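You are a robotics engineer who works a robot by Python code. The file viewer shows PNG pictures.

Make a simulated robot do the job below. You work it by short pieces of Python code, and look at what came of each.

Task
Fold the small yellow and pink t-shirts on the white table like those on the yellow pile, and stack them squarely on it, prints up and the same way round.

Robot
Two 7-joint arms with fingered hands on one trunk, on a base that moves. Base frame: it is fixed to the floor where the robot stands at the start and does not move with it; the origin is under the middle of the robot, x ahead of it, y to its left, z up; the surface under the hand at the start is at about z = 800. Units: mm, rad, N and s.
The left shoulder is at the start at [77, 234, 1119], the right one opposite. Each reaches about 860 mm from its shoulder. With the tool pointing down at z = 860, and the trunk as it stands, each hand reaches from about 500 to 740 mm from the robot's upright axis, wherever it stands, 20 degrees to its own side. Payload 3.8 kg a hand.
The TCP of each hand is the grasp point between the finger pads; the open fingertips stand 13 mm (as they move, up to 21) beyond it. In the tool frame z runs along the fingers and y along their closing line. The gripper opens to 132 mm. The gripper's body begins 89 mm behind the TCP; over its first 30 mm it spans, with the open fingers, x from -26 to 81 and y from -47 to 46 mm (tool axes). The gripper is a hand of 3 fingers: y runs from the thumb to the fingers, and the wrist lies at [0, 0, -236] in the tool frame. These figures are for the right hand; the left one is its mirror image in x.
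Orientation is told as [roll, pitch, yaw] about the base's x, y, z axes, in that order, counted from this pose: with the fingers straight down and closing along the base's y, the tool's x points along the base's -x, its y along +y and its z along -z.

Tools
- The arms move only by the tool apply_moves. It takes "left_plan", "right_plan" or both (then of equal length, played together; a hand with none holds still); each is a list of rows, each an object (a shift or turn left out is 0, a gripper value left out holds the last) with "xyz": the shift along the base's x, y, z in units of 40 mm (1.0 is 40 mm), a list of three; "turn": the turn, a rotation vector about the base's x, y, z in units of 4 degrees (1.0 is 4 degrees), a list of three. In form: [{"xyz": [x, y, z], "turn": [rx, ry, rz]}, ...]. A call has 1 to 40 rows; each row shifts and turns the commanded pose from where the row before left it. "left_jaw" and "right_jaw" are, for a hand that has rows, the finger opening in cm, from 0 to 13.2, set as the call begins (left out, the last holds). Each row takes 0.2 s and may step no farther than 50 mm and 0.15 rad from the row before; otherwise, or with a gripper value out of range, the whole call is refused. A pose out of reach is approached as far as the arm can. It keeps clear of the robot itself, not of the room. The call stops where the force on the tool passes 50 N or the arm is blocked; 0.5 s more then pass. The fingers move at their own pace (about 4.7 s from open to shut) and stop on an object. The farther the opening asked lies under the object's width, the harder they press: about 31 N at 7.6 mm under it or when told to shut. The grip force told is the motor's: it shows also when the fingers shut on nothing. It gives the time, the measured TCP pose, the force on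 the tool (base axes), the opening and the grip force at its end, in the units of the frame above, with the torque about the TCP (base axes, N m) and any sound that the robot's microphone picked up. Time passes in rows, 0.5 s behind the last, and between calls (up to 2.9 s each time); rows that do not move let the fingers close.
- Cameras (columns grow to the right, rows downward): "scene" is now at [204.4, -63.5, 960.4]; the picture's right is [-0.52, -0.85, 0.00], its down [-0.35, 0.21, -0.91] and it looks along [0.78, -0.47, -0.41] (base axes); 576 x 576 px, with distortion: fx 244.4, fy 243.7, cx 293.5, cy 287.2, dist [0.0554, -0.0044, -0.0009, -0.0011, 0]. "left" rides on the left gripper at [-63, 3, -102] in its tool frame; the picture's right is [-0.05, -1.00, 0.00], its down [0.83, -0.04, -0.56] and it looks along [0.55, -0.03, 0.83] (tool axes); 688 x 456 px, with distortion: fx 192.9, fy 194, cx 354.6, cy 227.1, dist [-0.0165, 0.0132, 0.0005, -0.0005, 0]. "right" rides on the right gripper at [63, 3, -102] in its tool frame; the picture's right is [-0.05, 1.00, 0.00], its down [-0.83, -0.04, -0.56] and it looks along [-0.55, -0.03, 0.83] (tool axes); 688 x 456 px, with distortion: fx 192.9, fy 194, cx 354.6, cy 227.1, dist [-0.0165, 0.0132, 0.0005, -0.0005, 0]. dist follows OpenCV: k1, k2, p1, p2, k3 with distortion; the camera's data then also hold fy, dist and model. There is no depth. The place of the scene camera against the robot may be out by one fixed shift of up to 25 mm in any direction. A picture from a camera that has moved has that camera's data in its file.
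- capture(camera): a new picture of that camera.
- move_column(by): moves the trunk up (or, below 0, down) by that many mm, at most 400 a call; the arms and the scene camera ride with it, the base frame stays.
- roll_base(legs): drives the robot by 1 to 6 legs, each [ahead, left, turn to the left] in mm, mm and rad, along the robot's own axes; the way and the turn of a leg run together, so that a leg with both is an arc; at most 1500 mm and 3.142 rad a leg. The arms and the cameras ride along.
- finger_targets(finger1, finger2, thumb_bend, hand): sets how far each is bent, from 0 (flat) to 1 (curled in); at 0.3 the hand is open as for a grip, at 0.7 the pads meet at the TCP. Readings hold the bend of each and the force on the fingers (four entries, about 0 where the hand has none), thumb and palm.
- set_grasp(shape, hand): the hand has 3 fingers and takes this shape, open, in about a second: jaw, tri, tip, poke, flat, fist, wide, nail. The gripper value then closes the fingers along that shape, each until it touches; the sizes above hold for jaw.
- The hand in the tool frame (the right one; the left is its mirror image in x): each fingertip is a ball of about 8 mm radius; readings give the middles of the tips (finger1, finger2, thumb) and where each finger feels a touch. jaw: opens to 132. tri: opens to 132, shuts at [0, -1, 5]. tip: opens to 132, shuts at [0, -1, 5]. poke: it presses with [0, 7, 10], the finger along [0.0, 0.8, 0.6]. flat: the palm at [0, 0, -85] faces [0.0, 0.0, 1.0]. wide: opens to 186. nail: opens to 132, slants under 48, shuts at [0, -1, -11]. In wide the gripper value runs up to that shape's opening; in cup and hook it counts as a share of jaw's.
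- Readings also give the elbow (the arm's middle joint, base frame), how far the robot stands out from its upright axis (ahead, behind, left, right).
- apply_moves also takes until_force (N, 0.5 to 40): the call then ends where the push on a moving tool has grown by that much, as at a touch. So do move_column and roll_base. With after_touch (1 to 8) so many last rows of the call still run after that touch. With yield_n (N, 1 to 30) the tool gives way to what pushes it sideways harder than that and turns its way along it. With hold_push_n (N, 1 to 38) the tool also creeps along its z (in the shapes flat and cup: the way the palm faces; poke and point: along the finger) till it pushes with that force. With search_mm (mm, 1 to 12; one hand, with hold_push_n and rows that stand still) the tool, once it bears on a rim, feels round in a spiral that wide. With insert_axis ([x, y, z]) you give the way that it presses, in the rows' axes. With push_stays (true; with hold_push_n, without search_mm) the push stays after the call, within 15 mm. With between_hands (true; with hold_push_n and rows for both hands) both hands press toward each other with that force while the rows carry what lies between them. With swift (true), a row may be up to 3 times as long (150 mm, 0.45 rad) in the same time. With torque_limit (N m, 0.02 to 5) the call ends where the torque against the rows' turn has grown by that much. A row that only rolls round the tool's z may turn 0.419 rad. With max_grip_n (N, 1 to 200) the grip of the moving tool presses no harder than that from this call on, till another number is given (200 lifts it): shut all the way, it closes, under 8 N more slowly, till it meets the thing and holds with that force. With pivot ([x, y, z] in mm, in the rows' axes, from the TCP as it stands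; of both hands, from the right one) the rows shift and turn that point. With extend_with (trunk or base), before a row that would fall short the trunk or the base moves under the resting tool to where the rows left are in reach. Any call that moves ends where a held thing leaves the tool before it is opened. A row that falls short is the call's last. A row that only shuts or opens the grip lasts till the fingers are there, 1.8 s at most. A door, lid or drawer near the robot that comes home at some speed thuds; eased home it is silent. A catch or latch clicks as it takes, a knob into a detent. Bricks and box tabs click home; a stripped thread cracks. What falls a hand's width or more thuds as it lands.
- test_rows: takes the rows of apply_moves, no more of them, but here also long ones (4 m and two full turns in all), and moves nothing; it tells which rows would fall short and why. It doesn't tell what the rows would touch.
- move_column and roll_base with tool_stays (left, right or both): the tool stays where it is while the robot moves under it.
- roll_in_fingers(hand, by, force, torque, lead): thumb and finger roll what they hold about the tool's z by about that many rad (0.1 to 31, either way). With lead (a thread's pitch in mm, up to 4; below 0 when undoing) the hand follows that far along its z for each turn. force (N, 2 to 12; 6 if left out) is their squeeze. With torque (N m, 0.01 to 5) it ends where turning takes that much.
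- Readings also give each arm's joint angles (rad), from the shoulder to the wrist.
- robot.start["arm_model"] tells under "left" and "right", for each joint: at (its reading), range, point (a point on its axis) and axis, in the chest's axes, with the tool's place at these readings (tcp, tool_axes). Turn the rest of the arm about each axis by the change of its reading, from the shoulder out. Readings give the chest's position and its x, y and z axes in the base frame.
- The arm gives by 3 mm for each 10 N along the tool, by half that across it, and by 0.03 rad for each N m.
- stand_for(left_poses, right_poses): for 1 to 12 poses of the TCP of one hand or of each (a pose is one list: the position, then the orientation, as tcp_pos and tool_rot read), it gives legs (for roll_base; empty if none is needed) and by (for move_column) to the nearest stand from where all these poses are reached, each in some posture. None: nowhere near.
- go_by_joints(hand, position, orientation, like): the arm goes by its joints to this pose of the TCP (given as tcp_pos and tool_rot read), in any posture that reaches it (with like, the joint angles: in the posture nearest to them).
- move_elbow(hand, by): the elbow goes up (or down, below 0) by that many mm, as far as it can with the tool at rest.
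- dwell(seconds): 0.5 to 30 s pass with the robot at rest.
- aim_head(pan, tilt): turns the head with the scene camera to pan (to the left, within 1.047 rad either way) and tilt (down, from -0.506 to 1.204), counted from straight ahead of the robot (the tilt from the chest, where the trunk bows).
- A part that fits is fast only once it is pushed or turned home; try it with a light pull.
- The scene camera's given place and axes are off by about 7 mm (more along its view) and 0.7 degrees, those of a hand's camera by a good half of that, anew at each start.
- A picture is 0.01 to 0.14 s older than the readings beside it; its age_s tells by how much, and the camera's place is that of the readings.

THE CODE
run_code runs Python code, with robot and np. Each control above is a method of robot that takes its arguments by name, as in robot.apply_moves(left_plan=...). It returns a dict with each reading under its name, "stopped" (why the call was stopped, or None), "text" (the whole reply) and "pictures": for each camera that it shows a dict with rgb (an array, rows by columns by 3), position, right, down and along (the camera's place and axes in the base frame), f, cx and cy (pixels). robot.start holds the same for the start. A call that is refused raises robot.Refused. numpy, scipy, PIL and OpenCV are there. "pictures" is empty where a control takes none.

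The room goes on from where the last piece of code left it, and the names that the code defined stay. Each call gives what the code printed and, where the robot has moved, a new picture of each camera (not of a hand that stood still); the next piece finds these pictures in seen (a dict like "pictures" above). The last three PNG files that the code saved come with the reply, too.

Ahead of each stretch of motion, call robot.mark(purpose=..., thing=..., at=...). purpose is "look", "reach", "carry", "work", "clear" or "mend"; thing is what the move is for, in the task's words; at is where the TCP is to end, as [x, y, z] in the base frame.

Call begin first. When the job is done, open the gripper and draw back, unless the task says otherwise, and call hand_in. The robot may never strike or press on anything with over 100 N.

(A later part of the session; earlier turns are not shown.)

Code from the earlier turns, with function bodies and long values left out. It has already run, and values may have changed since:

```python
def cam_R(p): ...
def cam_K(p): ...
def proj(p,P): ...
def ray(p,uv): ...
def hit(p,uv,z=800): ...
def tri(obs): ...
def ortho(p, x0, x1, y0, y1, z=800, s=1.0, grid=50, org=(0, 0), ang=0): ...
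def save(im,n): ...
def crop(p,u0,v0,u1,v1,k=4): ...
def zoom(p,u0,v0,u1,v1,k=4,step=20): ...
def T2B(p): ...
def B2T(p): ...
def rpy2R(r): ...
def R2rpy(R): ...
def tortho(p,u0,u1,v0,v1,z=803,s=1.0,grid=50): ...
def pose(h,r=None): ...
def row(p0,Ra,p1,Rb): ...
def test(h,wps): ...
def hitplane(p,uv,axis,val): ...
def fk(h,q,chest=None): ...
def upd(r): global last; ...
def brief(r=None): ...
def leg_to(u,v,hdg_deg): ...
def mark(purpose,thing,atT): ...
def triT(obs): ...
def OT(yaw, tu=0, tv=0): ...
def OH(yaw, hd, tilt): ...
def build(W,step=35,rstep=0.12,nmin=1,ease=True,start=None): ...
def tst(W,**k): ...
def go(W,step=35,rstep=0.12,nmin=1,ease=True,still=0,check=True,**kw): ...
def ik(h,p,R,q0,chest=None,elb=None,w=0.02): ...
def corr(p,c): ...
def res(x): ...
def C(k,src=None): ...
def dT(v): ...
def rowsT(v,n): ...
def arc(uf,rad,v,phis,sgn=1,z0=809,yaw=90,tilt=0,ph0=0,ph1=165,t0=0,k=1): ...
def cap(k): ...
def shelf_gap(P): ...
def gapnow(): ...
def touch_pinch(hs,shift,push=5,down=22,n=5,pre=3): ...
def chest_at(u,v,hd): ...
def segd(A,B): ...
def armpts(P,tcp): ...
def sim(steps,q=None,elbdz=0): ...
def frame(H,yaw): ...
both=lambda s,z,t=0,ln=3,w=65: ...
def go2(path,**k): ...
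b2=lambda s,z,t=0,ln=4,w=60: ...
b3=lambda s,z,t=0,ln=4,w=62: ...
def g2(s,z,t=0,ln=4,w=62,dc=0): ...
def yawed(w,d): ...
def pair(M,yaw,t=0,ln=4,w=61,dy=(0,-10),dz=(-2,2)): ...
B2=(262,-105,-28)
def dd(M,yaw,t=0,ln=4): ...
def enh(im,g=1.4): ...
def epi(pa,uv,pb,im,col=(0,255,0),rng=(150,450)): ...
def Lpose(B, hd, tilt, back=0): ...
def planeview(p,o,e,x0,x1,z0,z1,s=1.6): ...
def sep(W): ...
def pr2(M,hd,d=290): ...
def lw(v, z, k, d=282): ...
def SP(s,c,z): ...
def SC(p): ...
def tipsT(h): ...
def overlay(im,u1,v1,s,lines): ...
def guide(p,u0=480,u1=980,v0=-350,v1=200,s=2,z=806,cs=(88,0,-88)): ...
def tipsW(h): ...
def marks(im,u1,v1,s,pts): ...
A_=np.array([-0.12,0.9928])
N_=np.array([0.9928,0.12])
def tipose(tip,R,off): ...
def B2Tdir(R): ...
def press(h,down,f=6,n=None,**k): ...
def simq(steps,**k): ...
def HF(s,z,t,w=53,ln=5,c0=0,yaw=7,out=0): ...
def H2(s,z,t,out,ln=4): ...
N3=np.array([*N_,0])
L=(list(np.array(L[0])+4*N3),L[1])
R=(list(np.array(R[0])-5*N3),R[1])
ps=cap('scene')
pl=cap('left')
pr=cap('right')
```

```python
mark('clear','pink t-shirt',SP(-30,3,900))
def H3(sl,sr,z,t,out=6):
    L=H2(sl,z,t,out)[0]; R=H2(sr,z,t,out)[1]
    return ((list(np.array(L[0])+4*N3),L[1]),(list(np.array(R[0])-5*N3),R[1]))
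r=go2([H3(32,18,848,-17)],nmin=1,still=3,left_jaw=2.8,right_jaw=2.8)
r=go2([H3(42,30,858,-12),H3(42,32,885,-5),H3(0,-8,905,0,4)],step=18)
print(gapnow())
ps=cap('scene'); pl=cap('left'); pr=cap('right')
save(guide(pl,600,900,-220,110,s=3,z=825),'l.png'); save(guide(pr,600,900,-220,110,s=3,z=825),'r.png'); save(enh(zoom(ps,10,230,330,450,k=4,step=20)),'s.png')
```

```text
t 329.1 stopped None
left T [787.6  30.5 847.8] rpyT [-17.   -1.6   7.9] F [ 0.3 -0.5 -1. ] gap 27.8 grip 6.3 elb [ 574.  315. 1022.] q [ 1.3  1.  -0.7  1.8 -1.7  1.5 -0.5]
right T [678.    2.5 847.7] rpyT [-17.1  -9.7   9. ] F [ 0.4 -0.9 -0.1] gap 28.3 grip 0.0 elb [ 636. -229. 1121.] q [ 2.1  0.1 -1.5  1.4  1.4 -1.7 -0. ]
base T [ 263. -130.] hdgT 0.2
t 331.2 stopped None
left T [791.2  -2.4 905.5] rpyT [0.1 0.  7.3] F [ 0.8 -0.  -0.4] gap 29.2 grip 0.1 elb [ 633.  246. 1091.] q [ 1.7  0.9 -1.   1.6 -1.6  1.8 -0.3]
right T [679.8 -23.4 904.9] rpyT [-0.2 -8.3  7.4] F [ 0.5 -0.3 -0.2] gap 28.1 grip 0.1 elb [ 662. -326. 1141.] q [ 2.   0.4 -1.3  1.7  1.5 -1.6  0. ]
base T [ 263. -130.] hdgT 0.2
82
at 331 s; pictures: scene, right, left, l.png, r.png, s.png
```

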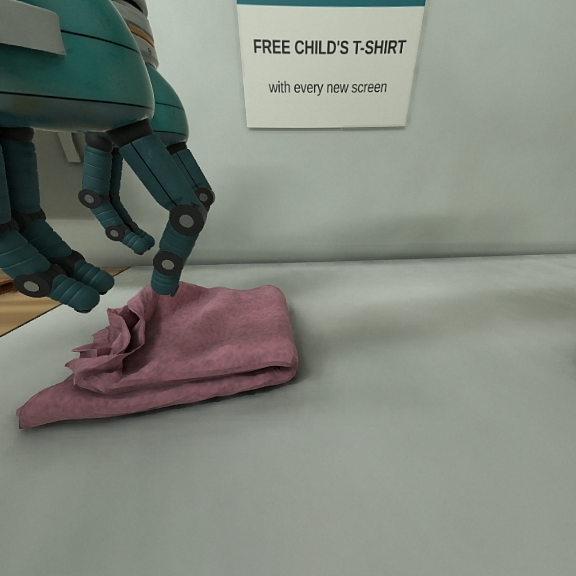

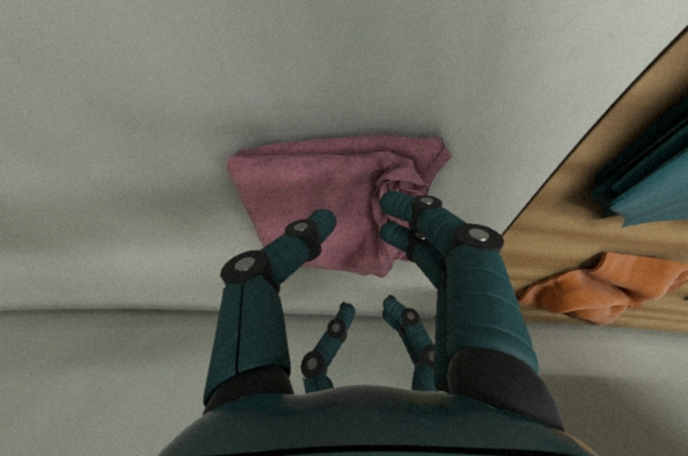

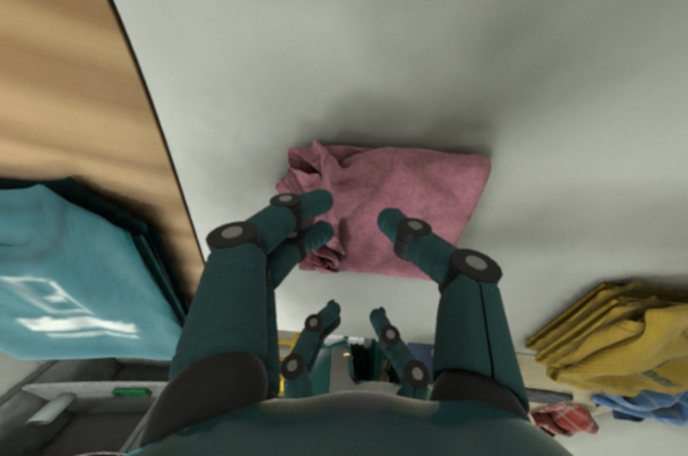

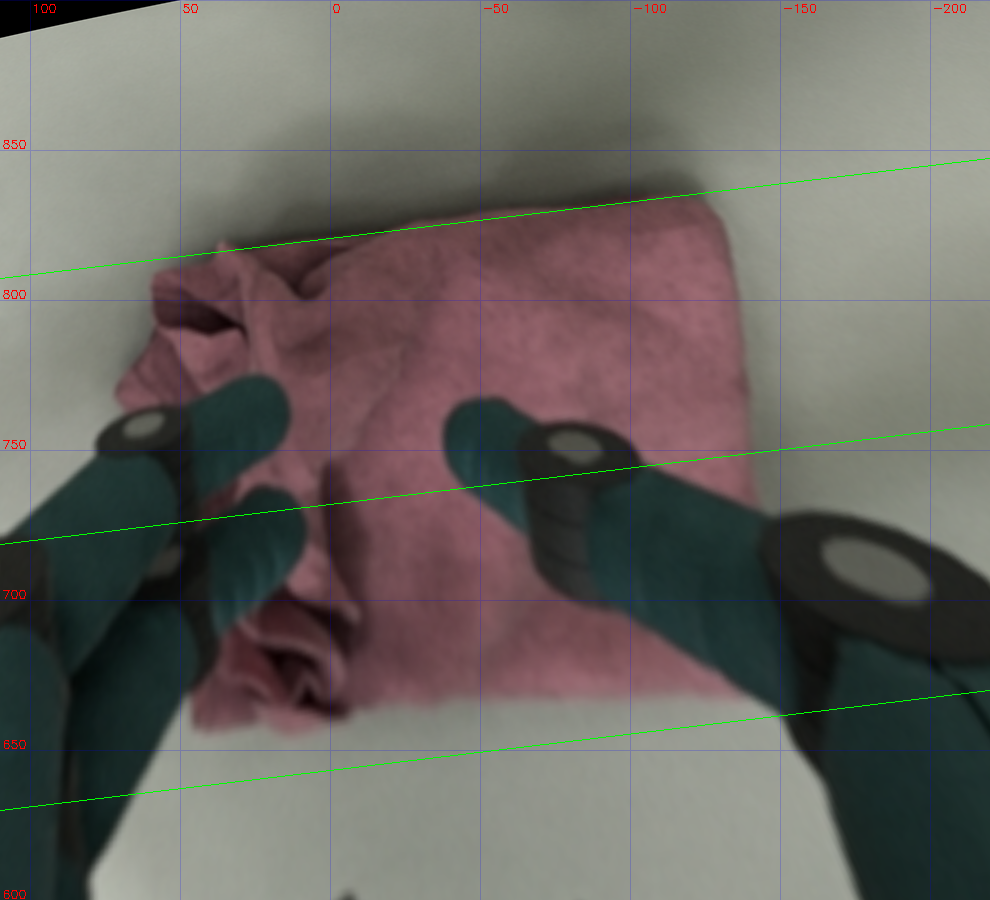

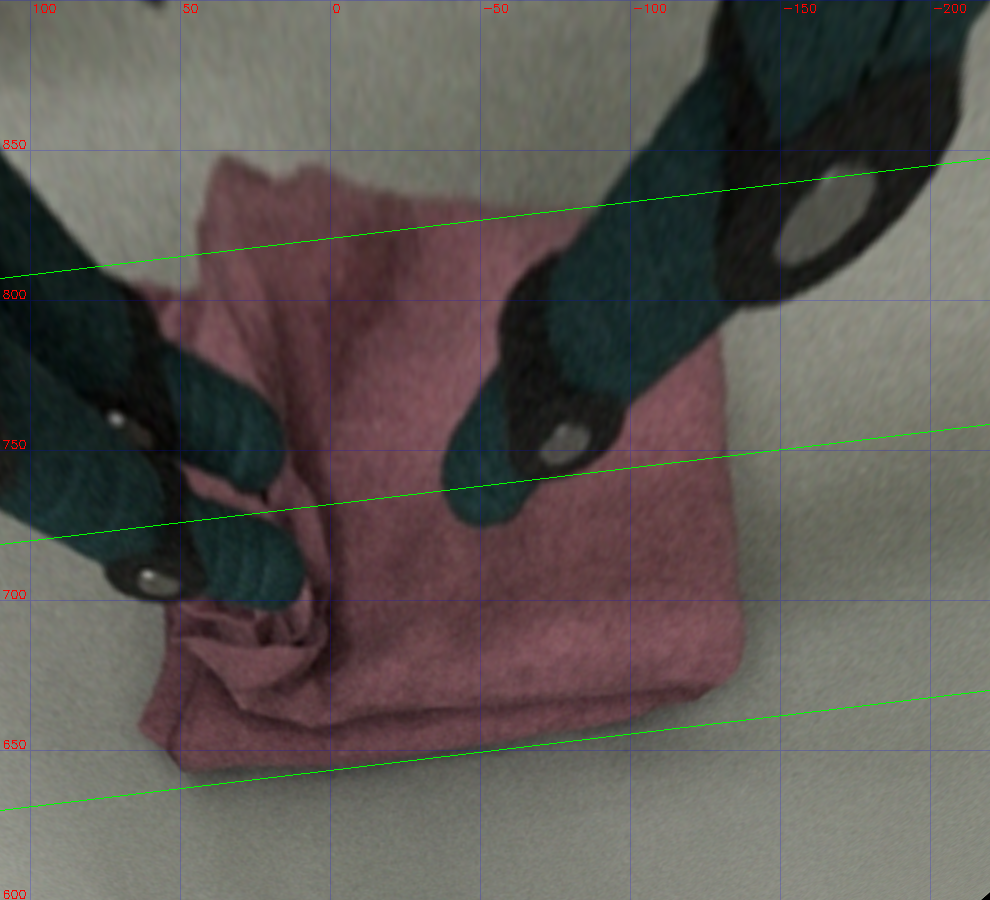

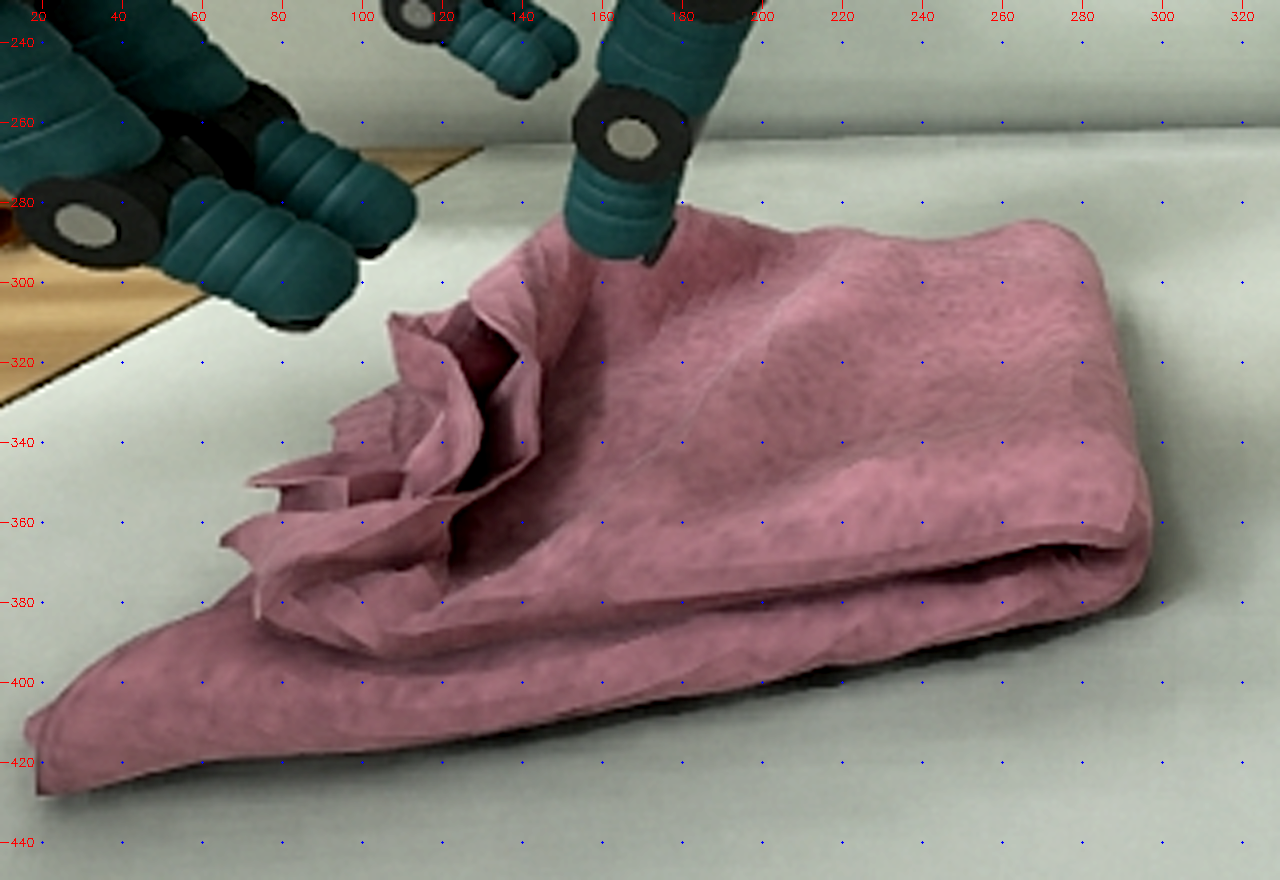

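```python
mark('work','pink t-shirt hem, lay it flat',SP(32,3,830))
def H4(sl,sr,zl,zr,t): return (HF(sl,zl,t,w=48,ln=5,c0=3,yaw=7.5,out=3)[0],HF(sr,zr,t,w=48,ln=5,c0=3,yaw=7.5,out=3)[1])
r=go2([H4(-32,-38,880,878,0),H4(-32,-38,858,853,0),H4(-5,-10,858,853,0),H4(25,20,855,850,0),H4(36,32,846,844,0)],step=16)
print(gapnow())
ps=cap('scene'); pl=cap('left'); pr=cap('right')
save(enh(zoom(ps,0,230,330,450,k=4,step=20)),'s.png'); save(enh(crop(pl,200,100,560,330,k=3)),'l.png')
```

```text
t 333.7 stopped None
left T [779.7  33.6 844.9] rpyT [-0.1  2.   7.2] F [ 0.6 -0.3  0. ] gap 29.4 grip 0.1 elb [ 613.  277. 1063.] q [ 1.6  1.  -1.   1.7 -1.7  1.7 -0.4]
right T [684.5  17.8 844.4] rpyT [-0.3 -7.7  7.8] F [ 0.4 -0.3 -0.3] gap 28.1 grip 0.0 elb [ 655. -284. 1101.] q [ 1.9  0.3 -1.4  1.5  1.4 -1.5 -0. ]
base T [ 263. -130.] hdgT 0.2
82
at 334 s; pictures: scene, right, left, s.png, l.png
```

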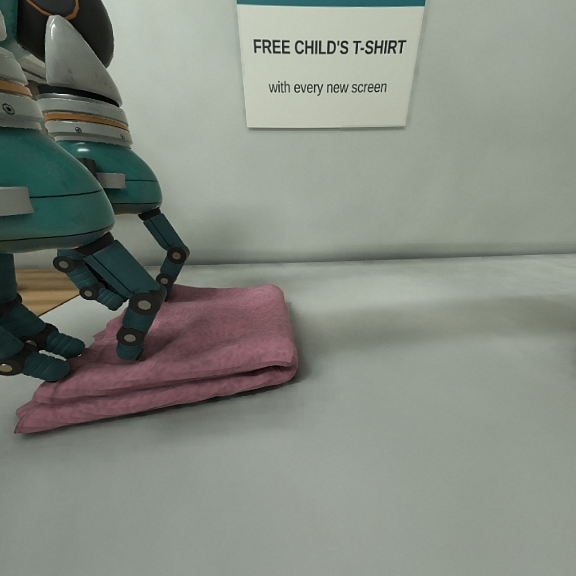

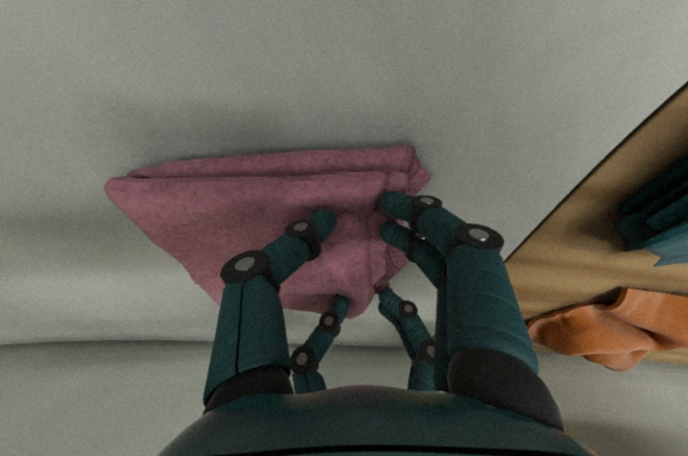

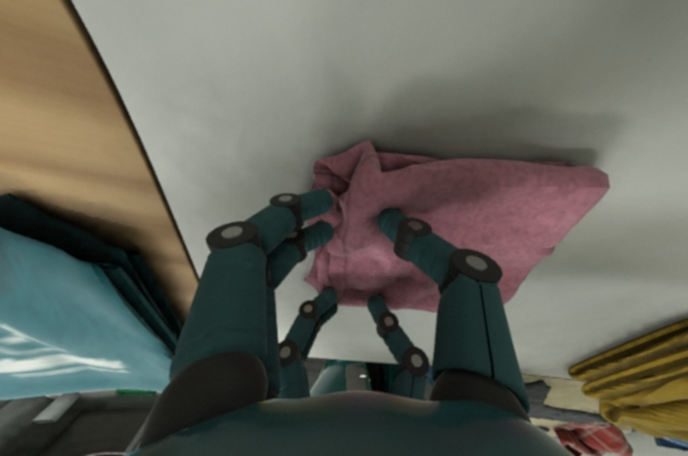

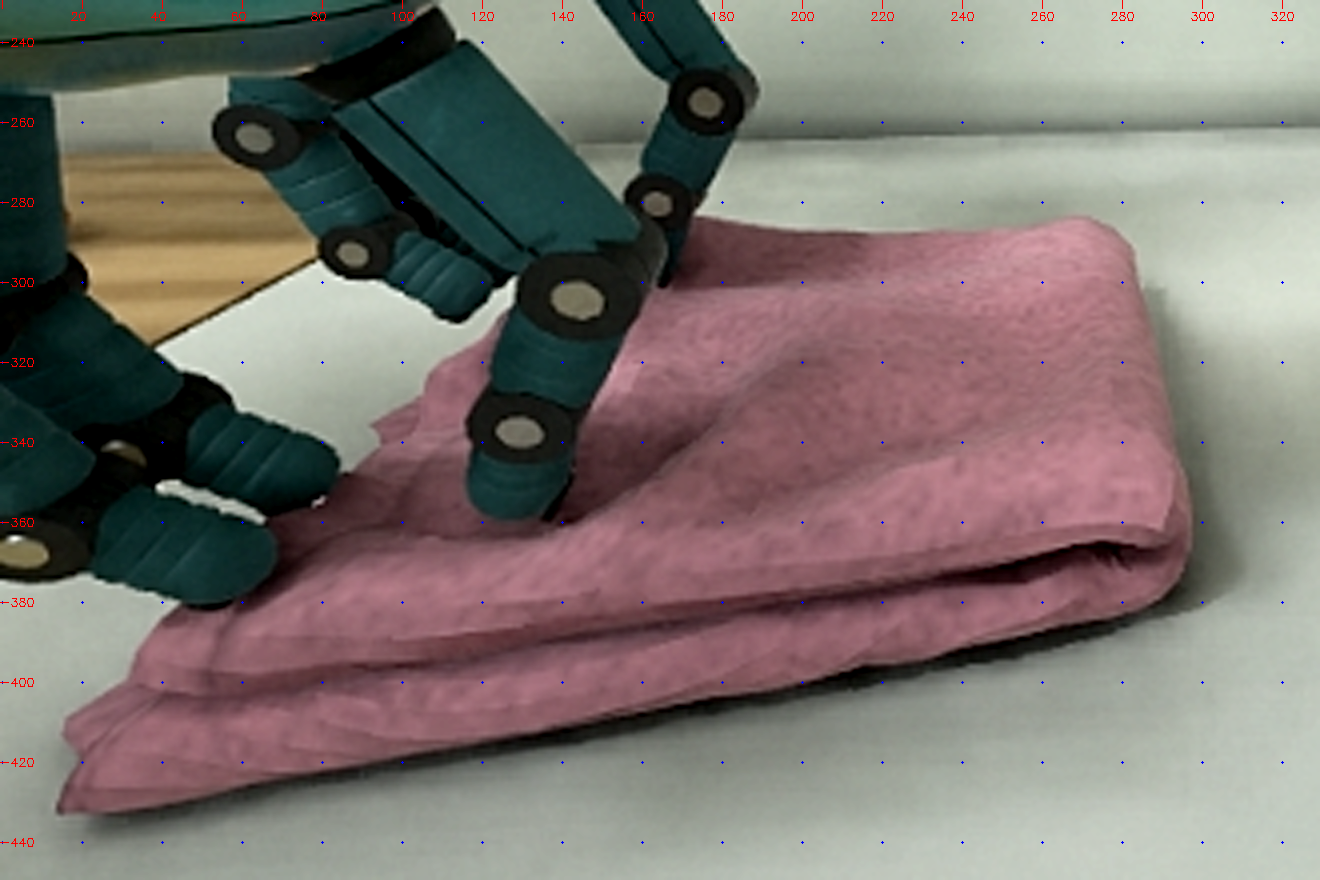

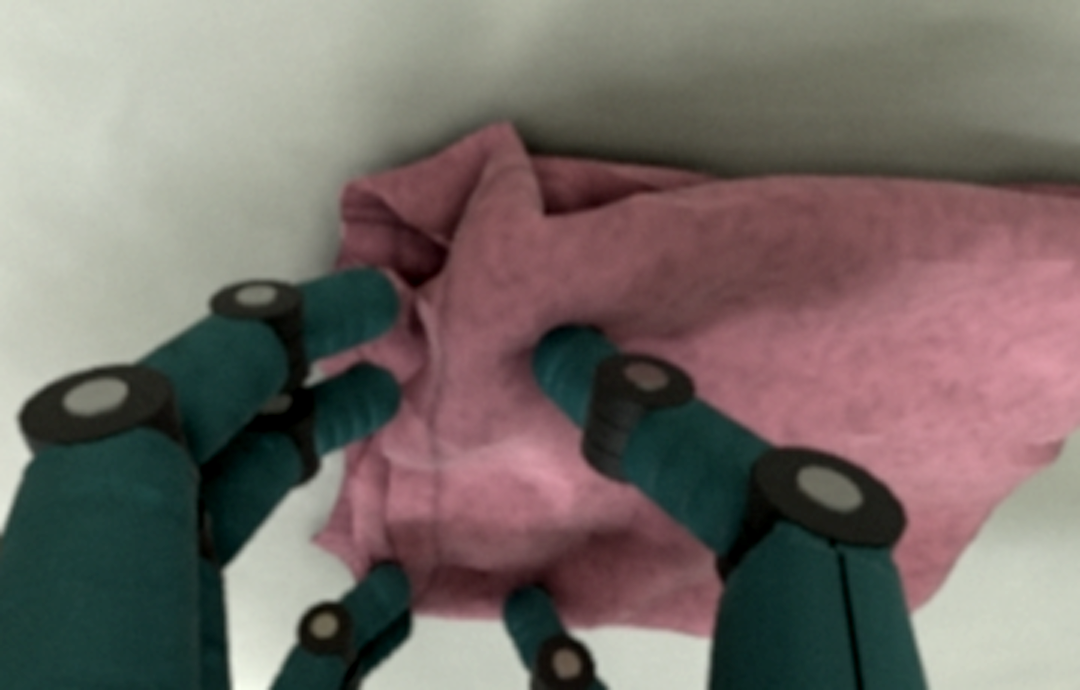

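```python
rows=[{'xyz':[0,0,-4/40]} for _ in range(7)]
r=upd(robot.apply_moves(left_plan=rows,right_plan=rows,until_force=3)); print(r['stopped']); brief()
mark('reach','pink t-shirt fold',SP(-138,3,822))
r=go2([H4(36,32,862,862,0),H4(10,8,895,895,2),H4(-90,-90,905,905,6)],step=25,left_jaw=3.4,right_jaw=3.4)
ps=cap('scene'); pl=cap('left'); pr=cap('right')
save(guide(pl,600,900,-220,110,s=3,z=812),'l.png'); save(guide(pr,600,900,-220,110,s=3,z=812),'r.png'); save(enh(zoom(ps,0,230,330,450,k=4,step=20)),'s.png')
```

```text
stopped in row 7 (right hand): the force on the tool changed by as much as was asked; the commanded pose now lies on the row's line, as far along as the tool got
t 335.7 stopped stopped in row 7 (right hand): the force on the tool changed by as much as was asked; the commanded pose now lies on the row's line, as far along as the tool got
left T [779.   33.1 823.6] rpyT [-0.1  2.   7.3] F [ 0.8 -0.1  0.4] gap 28.1 grip 0.0 elb [ 612.  277. 1053.] q [ 1.5  0.9 -1.   1.7 -1.7  1.6 -0.4]
right T [684.6  17.9 824.2] rpyT [-0.2 -7.8  7.8] F [-0.1 -0.3  2.8] gap 27.8 grip 0.0 elb [ 654. -282. 1092.] q [ 1.9  0.2 -1.4  1.5  1.4 -1.5 -0. ]
base T [ 264. -130.] hdgT 0.2
t 338.0 stopped None
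left T [794.9 -92.  905.1] rpyT [6.2 1.8 7.8] F [ 0.8  0.2 -0.1] gap 32.4 grip 0.1 elb [ 662.  145. 1121.] q [ 1.9  0.6 -1.2  1.4 -1.6  1.8 -0.3]
right T [ 699.1 -104.6  904.3] rpyT [ 6.  -8.2  7. ] F [ 0.2 -0.5 -0.6] gap 34.0 grip 0.1 elb [ 657. -432. 1127.] q [ 1.9  0.7 -1.2  1.9  1.5 -1.5 -0.1]
base T [ 263. -130.] hdgT 0.2
at 338 s; pictures: scene, right, left, l.png, r.png, s.png
```

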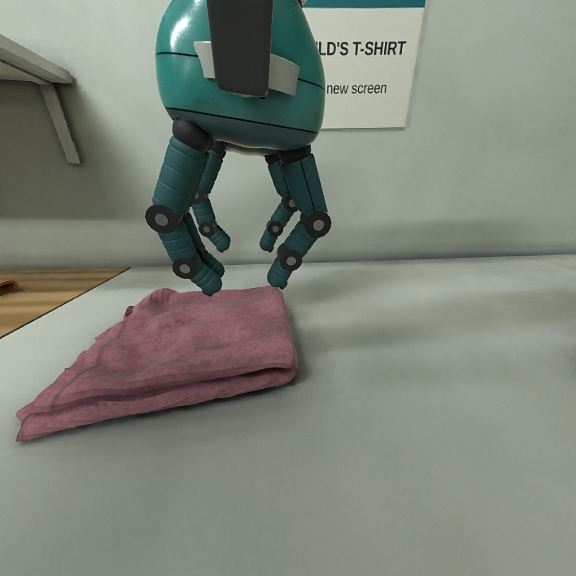

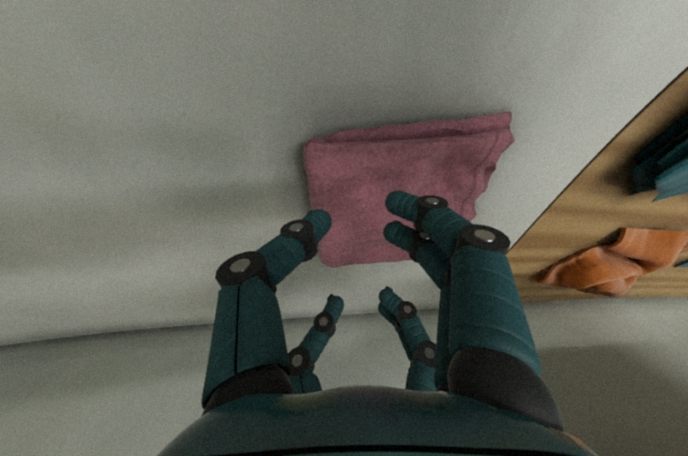

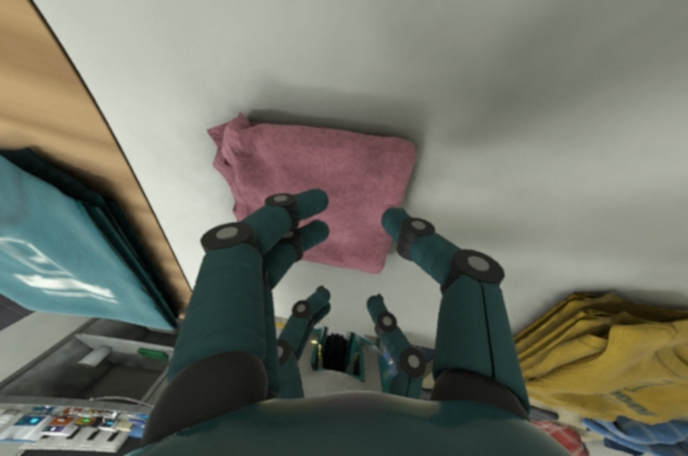

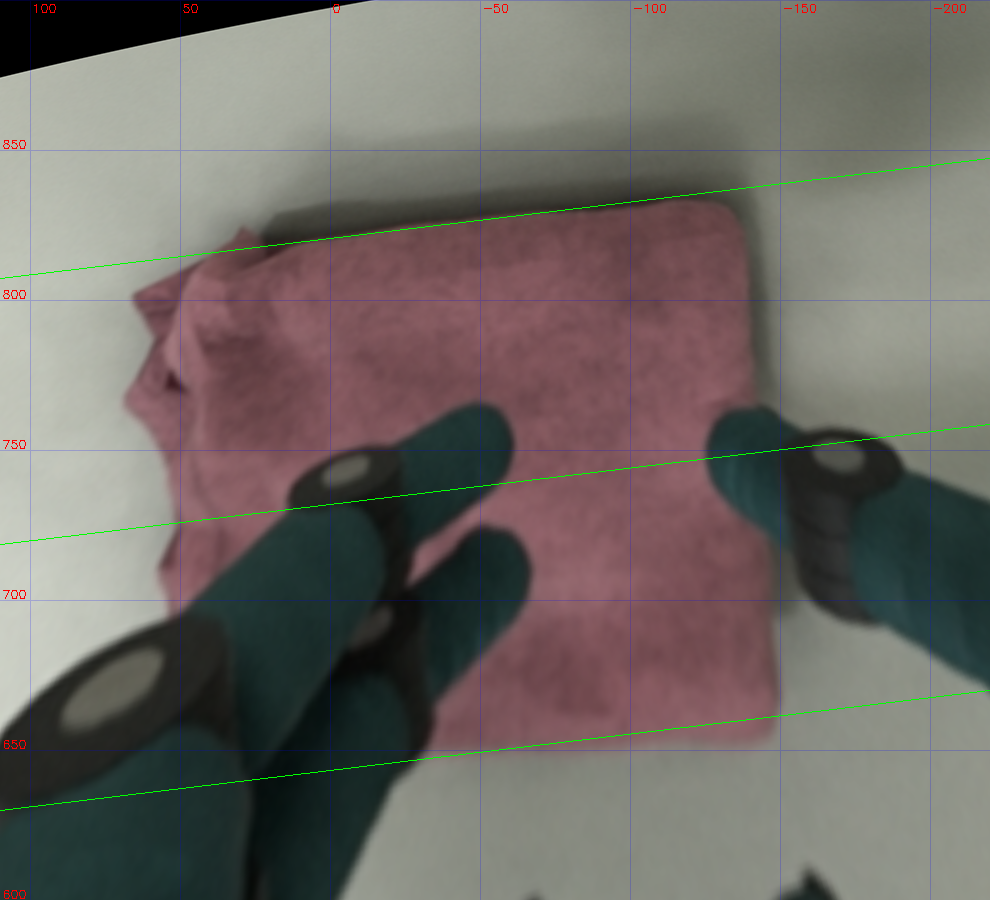

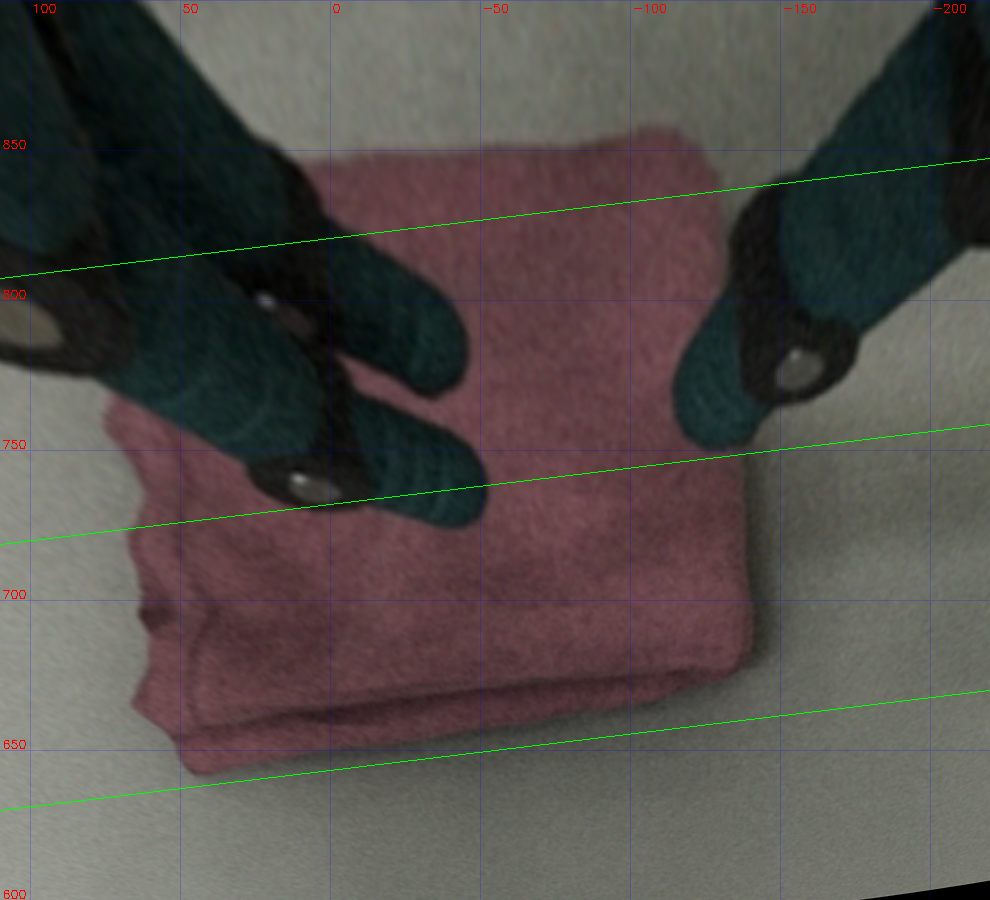

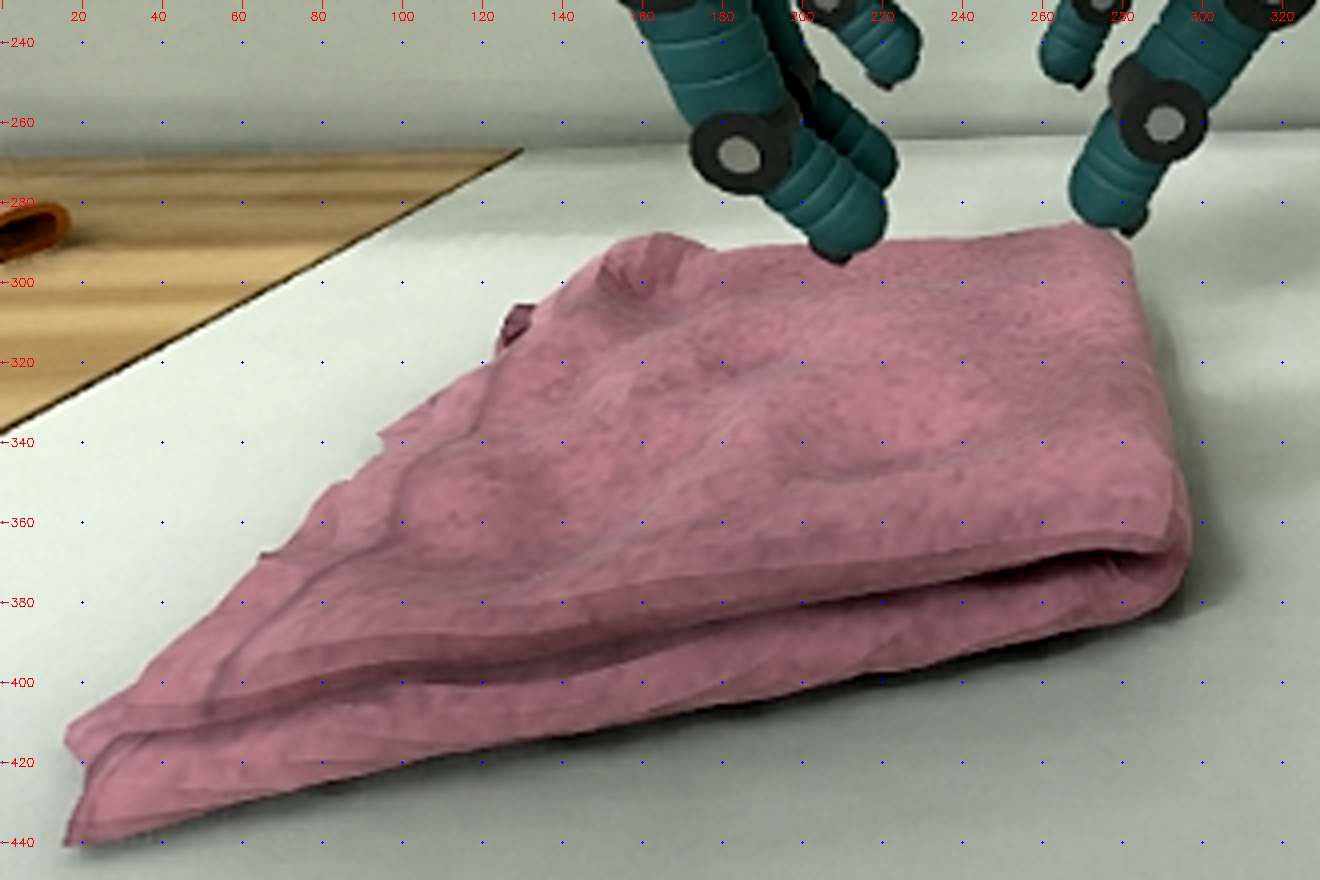

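```python
def rpyT(R):
    Rt=B2Tdir(R); return np.round(Rt[:,2],2),np.round(Rt[:,1],2)
for f,nm in ((pair([754,-128,840],6.5,10),'pair'),(dd([754,-128,840],6.5,0),'dd0'),(dd([754,-128,840],6.5,10),'dd10'),(dd([600,-510,900],93,-30),'dd93')):
    print(nm,[(np.round(p,1),rpyT(R)) for p,R in f])
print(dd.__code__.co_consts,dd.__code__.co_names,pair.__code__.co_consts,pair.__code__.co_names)
print(triT([(pl,(413,146)),(pr,(327,264))]))
print(triT([(pl,(378,270)),(pr,(305,146))]))
```

```text
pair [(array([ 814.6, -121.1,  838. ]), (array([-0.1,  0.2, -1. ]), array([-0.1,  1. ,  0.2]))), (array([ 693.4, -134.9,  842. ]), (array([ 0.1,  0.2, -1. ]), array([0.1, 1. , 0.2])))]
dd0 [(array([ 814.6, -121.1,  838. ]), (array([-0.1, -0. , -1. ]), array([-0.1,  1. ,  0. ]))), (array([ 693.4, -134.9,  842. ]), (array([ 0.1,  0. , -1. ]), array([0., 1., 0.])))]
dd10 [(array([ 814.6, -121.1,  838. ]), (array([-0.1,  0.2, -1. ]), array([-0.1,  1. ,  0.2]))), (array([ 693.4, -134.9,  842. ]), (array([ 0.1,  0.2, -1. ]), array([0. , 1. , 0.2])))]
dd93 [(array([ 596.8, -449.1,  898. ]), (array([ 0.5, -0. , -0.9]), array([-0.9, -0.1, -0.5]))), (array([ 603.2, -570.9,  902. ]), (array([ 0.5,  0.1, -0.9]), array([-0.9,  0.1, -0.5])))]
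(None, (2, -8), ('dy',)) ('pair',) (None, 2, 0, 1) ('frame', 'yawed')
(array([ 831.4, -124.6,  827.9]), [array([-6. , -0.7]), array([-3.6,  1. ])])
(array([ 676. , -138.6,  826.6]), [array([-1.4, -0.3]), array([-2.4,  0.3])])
at 338 s; pictures: none, as the robot has not moved
```

```python
def d2(M,yaw,t=0,ln=4): return pair(M,yaw,t,ln,57,(0,-10))
b=(263,-130,0.2)
P=[d2([752,-128,822],6,10),d2([752,-135,950],6,0),d2([760,-170,1050],15,0),d2([785,-220,1085],50,0),d2([810,-260,1105],90,-8),d2([824,-283,1113],121,-15)]
sim([(b,l,r_) for l,r_ in P])
LAY=[([725,-503,1083],-18),([730,-503,1053],-18),([712,-504,1031],-20),([680,-506,1025],-22),([645,-508,1018],-25),([607,-510,1004],-28),([568,-513,974],-31),([536,-516,938],-34),([516,-518,908],-36),([494,-520,885],-37)]
sim([(B2,*d2(M,94,t)) for M,t in [([686,-505,1113],-15)]+LAY],q=None)
```

```text
(263, -130, 0.2)
   left [ 809. -122.  820.] e=0,0.00 q=[ 1.9  0.4 -1.4  1.1 -1.6  1.6 -0.4] elb=[ 661.   84. 1085.] shelf=153
   right [ 695. -134.  824.] e=0,0.00 q=[ 1.8  0.8 -1.3  2.   1.4 -1.3  0.1] elb=[ 645. -471. 1087.]  arms=129
(263, -130, 0.2)
   left [ 809. -129.  948.] e=0,0.00 q=[ 2.   0.6 -1.2  1.2 -1.4  1.7 -0.4] elb=[ 661.  121. 1151.] shelf=126
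   right [ 695. -141.  952.] e=0,0.00 q=[ 2.   0.8 -1.2  1.9  1.6 -1.7  0.1] elb=[ 654. -439. 1153.]  arms=129
(263, -130, 0.2)
   left [ 815. -155. 1048.] e=0,0.00 q=[ 2.2  0.5 -1.1  1.  -1.4  1.9 -0.3] elb=[ 651.   73. 1201.] shelf=167
   right [ 705. -185. 1052.] e=0,0.00 q=[ 2.1  0.9 -1.1  1.8  1.8 -1.8 -0.2] elb=[ 635. -471. 1203.]  arms=129
(263, -130, 0.2)
   left [ 822. -176. 1083.] e=0,0.00 q=[ 2.3  0.4 -1.1  0.8 -1.4  1.9  0.3] elb=[ 642.   44. 1219.] shelf=198
   right [ 748. -264. 1087.] e=0,0.00 q=[ 2.1  1.1 -1.1  1.7  1.9 -1.8 -1.1] elb=[ 604. -523. 1221.]  arms=129
(263, -130, 0.2)
   left [ 810. -203. 1103.] e=0,0.00 q=[ 2.3  0.4 -1.1  1.  -1.5  1.8  1.1] elb=[ 641.   56. 1228.] shelf=191
   right [ 810. -317. 1107.] e=0,0.00 q=[ 2.1  1.2 -1.1  1.5  1.8 -1.8 -2. ] elb=[ 590. -539. 1230.]  arms=129
(263, -130, 0.2)
   left [ 795. -234. 1111.] e=0,0.00 q=[ 2.3  0.3 -1.   1.  -1.7  1.9  1.7] elb=[ 628.    6. 1229.] shelf=238
   right [ 853. -332. 1115.] e=0,0.00 q=[ 2.2  1.2 -1.2  1.4  1.9 -1.7 -2.8] elb=[ 587. -543. 1231.]  arms=129
(262, -105, -28)
   left [ 682. -448. 1111.] e=0,0.00 q=[ 2.3  0.3 -1.   1.  -1.7  1.9  1.7] elb=[ 647. -159. 1229.] shelf=327
   right [ 690. -562. 1115.] e=0,0.00 q=[ 2.2  1.2 -1.2  1.4  1.9 -1.7 -2.8] elb=[ 355. -620. 1231.]  arms=129
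(262, -105, -28)
   left [ 721. -446. 1081.] e=0,0.00 q=[ 2.3  0.3 -1.1  1.  -1.8  1.9  1.7] elb=[ 662. -151. 1212.] shelf=319
   right [ 729. -560. 1085.] e=0,0.00 q=[ 2.1  1.1 -1.2  1.3  1.8 -1.6 -2.8] elb=[ 376. -615. 1214.]  arms=129
(262, -105, -28)
   left [ 726. -446. 1051.] e=0,0.00 q=[ 2.2  0.3 -1.1  1.1 -1.8  1.8  1.7] elb=[ 672. -147. 1197.] shelf=315
   right [ 734. -560. 1055.] e=0,0.00 q=[ 2.   1.1 -1.2  1.3  1.8 -1.5 -2.8] elb=[ 377. -620. 1199.]  arms=129
(262, -105, -28)
   left [ 708. -447. 1029.] e=0,0.00 q=[ 2.2  0.3 -1.1  1.2 -1.8  1.8  1.8] elb=[ 674. -149. 1185.] shelf=314
   right [ 716. -561. 1033.] e=0,0.00 q=[ 2.   1.2 -1.2  1.5  1.8 -1.4 -2.8] elb=[ 350. -636. 1187.]  arms=129
(262, -105, -28)
   left [ 676. -449. 1023.] e=0,0.00 q=[ 2.2  0.3 -1.1  1.2 -1.9  1.9  1.9] elb=[ 667. -158. 1180.] shelf=319
   right [ 684. -563. 1027.] e=0,0.00 q=[ 1.9  1.3 -1.1  1.6  1.8 -1.4 -2.7] elb=[ 312. -652. 1182.]  arms=129
(262, -105, -28)
   left [ 641. -451. 1016.] e=0,0.00 q=[ 2.2  0.2 -1.1  1.3 -1.9  1.9  2. ] elb=[ 654. -171. 1174.] shelf=327
   right [ 649. -565. 1020.] e=0,0.00 q=[ 1.8  1.4 -1.1  1.8  1.7 -1.3 -2.7] elb=[ 267. -663. 1176.]  arms=128
(262, -105, -28)
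   left [ 603. -453. 1002.] e=0,0.00 q=[ 2.2  0.1 -1.1  1.4 -1.9  1.9  2.1] elb=[ 637. -188. 1164.] shelf=335
   right [ 611. -567. 1006.] e=0,0.00 q=[ 1.6  1.6 -0.9  2.   1.7 -1.2 -2.7] elb=[ 217. -668. 1166.]  arms=128
(262, -105, -28)
   left [ 564. -456.  972.] e=0,0.00 q=[ 2.1  0.  -1.2  1.4 -2.   2.   2.2] elb=[ 614. -206. 1146.] shelf=342
   right [ 572. -570.  976.] e=0,0.00 q=[ 1.1  1.7 -0.5  2.1  1.7 -1.1 -2.7] elb=[ 163. -666. 1148.]  arms=128
(262, -105, -28)
   left [ 532. -459.  936.] e=0,0.00 q=[ 2.1 -0.1 -1.2  1.4 -2.   2.   2.3] elb=[ 589. -222. 1125.] shelf=346
   right [ 540. -573.  940.] e=0,0.00 q=[ 0.5  1.7  0.   2.2  1.6 -1.  -2.7] elb=[ 116. -658. 1127.]  arms=128
(262, -105, -28)
   left [ 512. -461.  906.] e=0,0.00 q=[ 2.1 -0.1 -1.3  1.3 -2.1  2.   2.4] elb=[ 570. -231. 1108.] shelf=348
   right [ 520. -575.  910.] e=0,0.00 q=[ 0.2  1.6  0.2  2.3  1.5 -0.9 -2.8] elb=[  88. -650. 1110.]  arms=128
(262, -105, -28)
   left [ 490. -463.  883.] e=0,0.00 q=[ 2.1 -0.2 -1.4  1.3 -2.1  2.   2.4] elb=[ 549. -238. 1095.] shelf=348
   right [ 498. -577.  887.] e=0,0.00 q=[-0.   1.6  0.3  2.3  1.5 -0.8 -2.8] elb=[  61. -639. 1097.]  arms=128
at 338 s; pictures: none, as the robot has not moved
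```

```python
r=go2([d2([751.5,-126,875],6,10),d2([752,-128,852],6,10)],step=20)
ps=cap('scene'); pl=cap('left'); pr=cap('right')
T=tipsW('left')+tipsW('right'); print(T)
save(marks(tortho(pl,650,860,-200,-40,s=4.5,z=820,grid=20),860,-40,4.5,T),'l.png'); save(marks(tortho(pr,650,860,-200,-40,s=4.5,z=820,grid=20),860,-40,4.5,T),'r.png')
```

```text
t 339.2 stopped None
left T [ 809.  -122.6  850.1] rpyT [9.8 4.1 6.3] F [0.9 0.2 0.4] gap 32.4 grip 0.0 elb [ 663.   87. 1095.] q [ 1.9  0.4 -1.3  1.1 -1.6  1.7 -0.4]
right T [ 694.7 -133.6  854.5] rpyT [10.7 -2.4 -4.2] F [ 0.3 -0.3 -0.3] gap 34.0 grip 0.1 elb [ 642. -473. 1089.] q [ 1.7  0.8 -1.2  2.   1.4 -1.4  0. ]
base T [ 263. -130.] hdgT 0.2
[array([817.4, -96.4, 848.6]), array([794.2, -98.6, 849.7]), array([ 810.8, -147.1,  840.5]), array([ 684.8, -107.5,  854.2]), array([ 708.2, -109. ,  855.7]), array([ 692.8, -159.4,  845. ])]
at 339 s; pictures: scene, right, left, l.png, r.png
```

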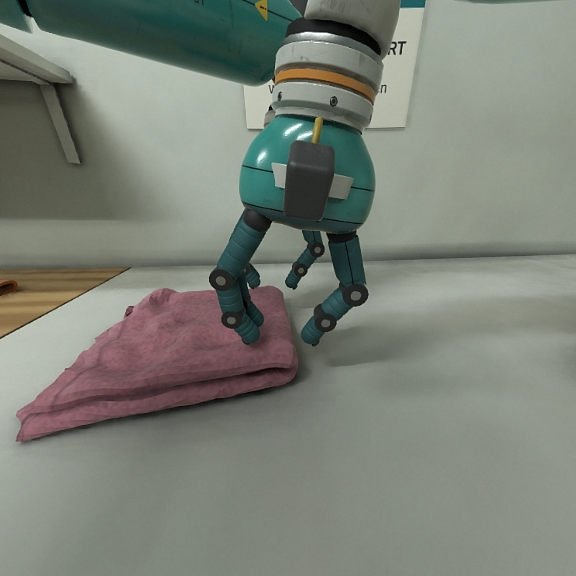

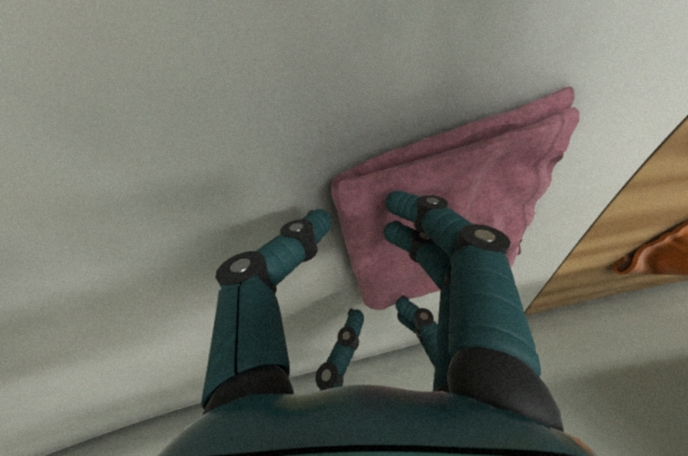

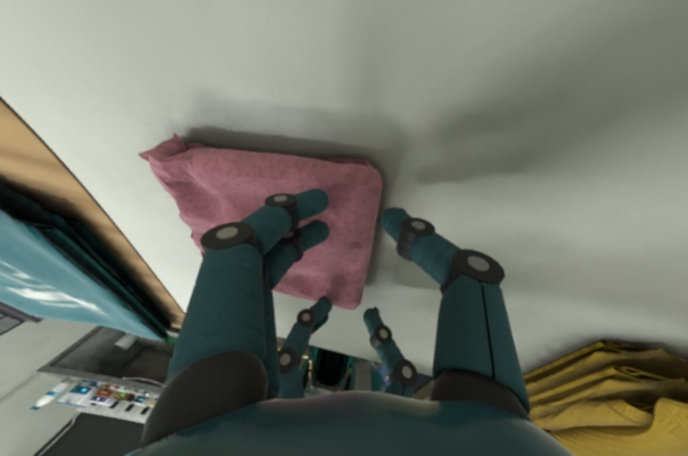

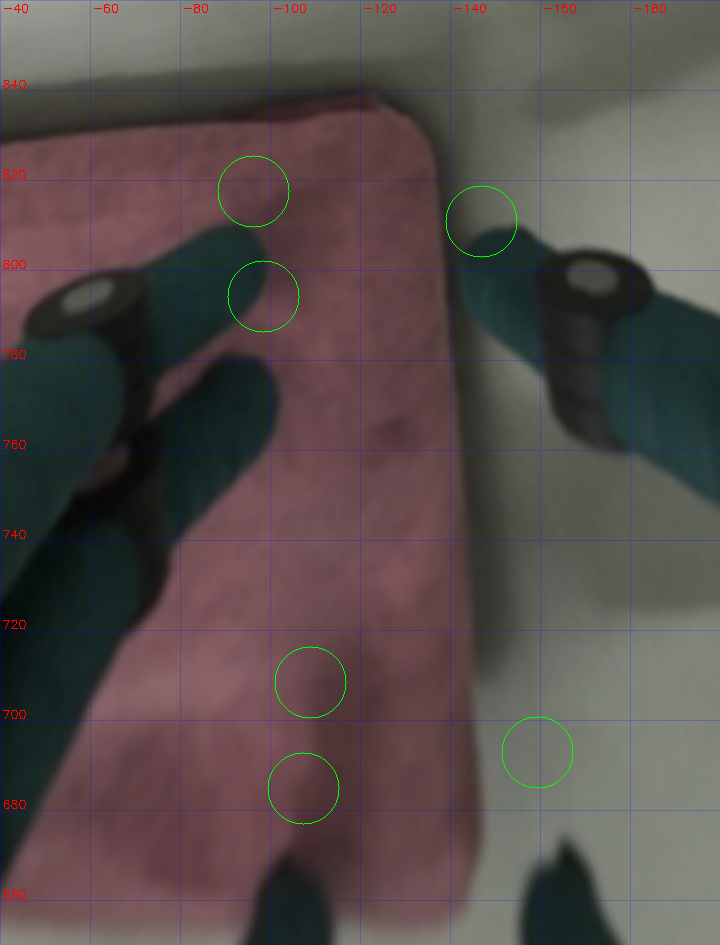

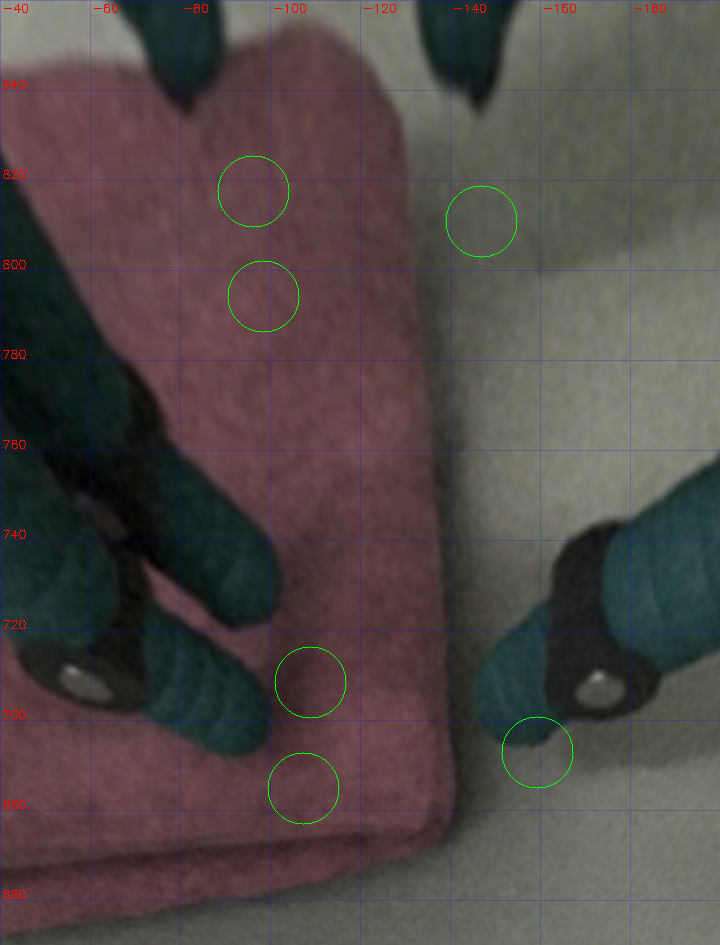

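```python
L,R=d2([753,-128,842],6,10)
L=(list(np.array(L[0])+[0,-3,0]),L[1]); R=(list(np.array(R[0])+[0,2.5,0]),R[1])
r=go2([(L,R)],step=15)
r=touch_pinch(['left','right'],{'left':[-1.5,14,0],'right':[0,14,0]},push=6,down=28)
print(tipsT('left'),tipsT('right'))
pL=B2T(pose('left')[0]); pR=B2T(pose('right')[0]); print(pL,pR,np.degrees(np.arctan2(*(pL-pR)[1::-1])))
ps=cap('scene'); pl=cap('left'); pr=cap('right')
save(enh(crop(pl,250,130,480,320,k=5)),'l.png'); save(enh(crop(pr,250,130,480,320,k=5)),'r.png'); save(enh(zoom(ps,160,270,360,410,k=6,step=20)),'s.png')
```

```text
t 339.9 stopped None
left T [ 809.7 -124.6  840.2] rpyT [10.3  4.1  6.4] F [ 0.9 -0.2  0.3] gap 32.4 grip 0.0 elb [ 663.   82. 1091.] q [ 1.9  0.4 -1.3  1.1 -1.6  1.7 -0.4]
right T [ 696.4 -131.6  843.5] rpyT [10.7 -1.9 -4.2] F [ 0.1 -0.2 -0.2] gap 34.0 grip 0.0 elb [ 643. -471. 1082.] q [ 1.7  0.8 -1.2  2.   1.4 -1.4  0. ]
base T [ 264. -130.] hdgT 0.2
stopped in row 9 (right hand): the force on the tool changed by as much as was asked; the commanded pose now lies on the row's line, as far along as the tool got
t 343.4 stopped None
left T [ 808.7 -124.4  814. ] rpyT [10.1  4.   6.4] F [ 0.9 -0.2  3.3] gap 35.5 grip 0.1 elb [ 661.   81. 1077.] q [ 1.8  0.4 -1.3  1.1 -1.7  1.7 -0.4]
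right T [ 696.9 -130.6  819.6] rpyT [10.5 -2.  -4.1] F [-0.1 -0.4  4.2] gap 34.6 grip 0.0 elb [ 642. -469. 1068.] q [ 1.7  0.8 -1.3  1.9  1.4 -1.4  0. ]
base T [ 264. -130.] hdgT 0.2
t 345.5 stopped None
left T [ 807.7 -110.7  815.7] rpyT [10.3  3.9  6.3] F [-0.2  0.9  7.7] gap 4.3 grip 31.0 elb [ 662.   95. 1078.] q [ 1.8  0.4 -1.3  1.1 -1.7  1.7 -0.4]
right T [ 697.4 -116.2  820.8] rpyT [10.9 -2.1 -4.1] F [1.3 0.7 4.8] gap 2.7 grip 31.1 elb [ 645. -456. 1066.] q [ 1.7  0.7 -1.3  1.9  1.4 -1.4  0. ]
base T [ 264. -130.] hdgT 0.2
[[-12.8, 8.1, 5.2], [12.4, 6.3, 3.8], [-0.2, -11.2, 2.5]] [[12.0, 8.7, 5.4], [-11.7, 8.5, 4.9], [0.1, -9.8, 4.2]]
[ 807.7 -110.7  815.7] [ 697.4 -116.2  820.8] 2.865739897948654
at 346 s; pictures: scene, right, left, l.png, r.png, s.png
```

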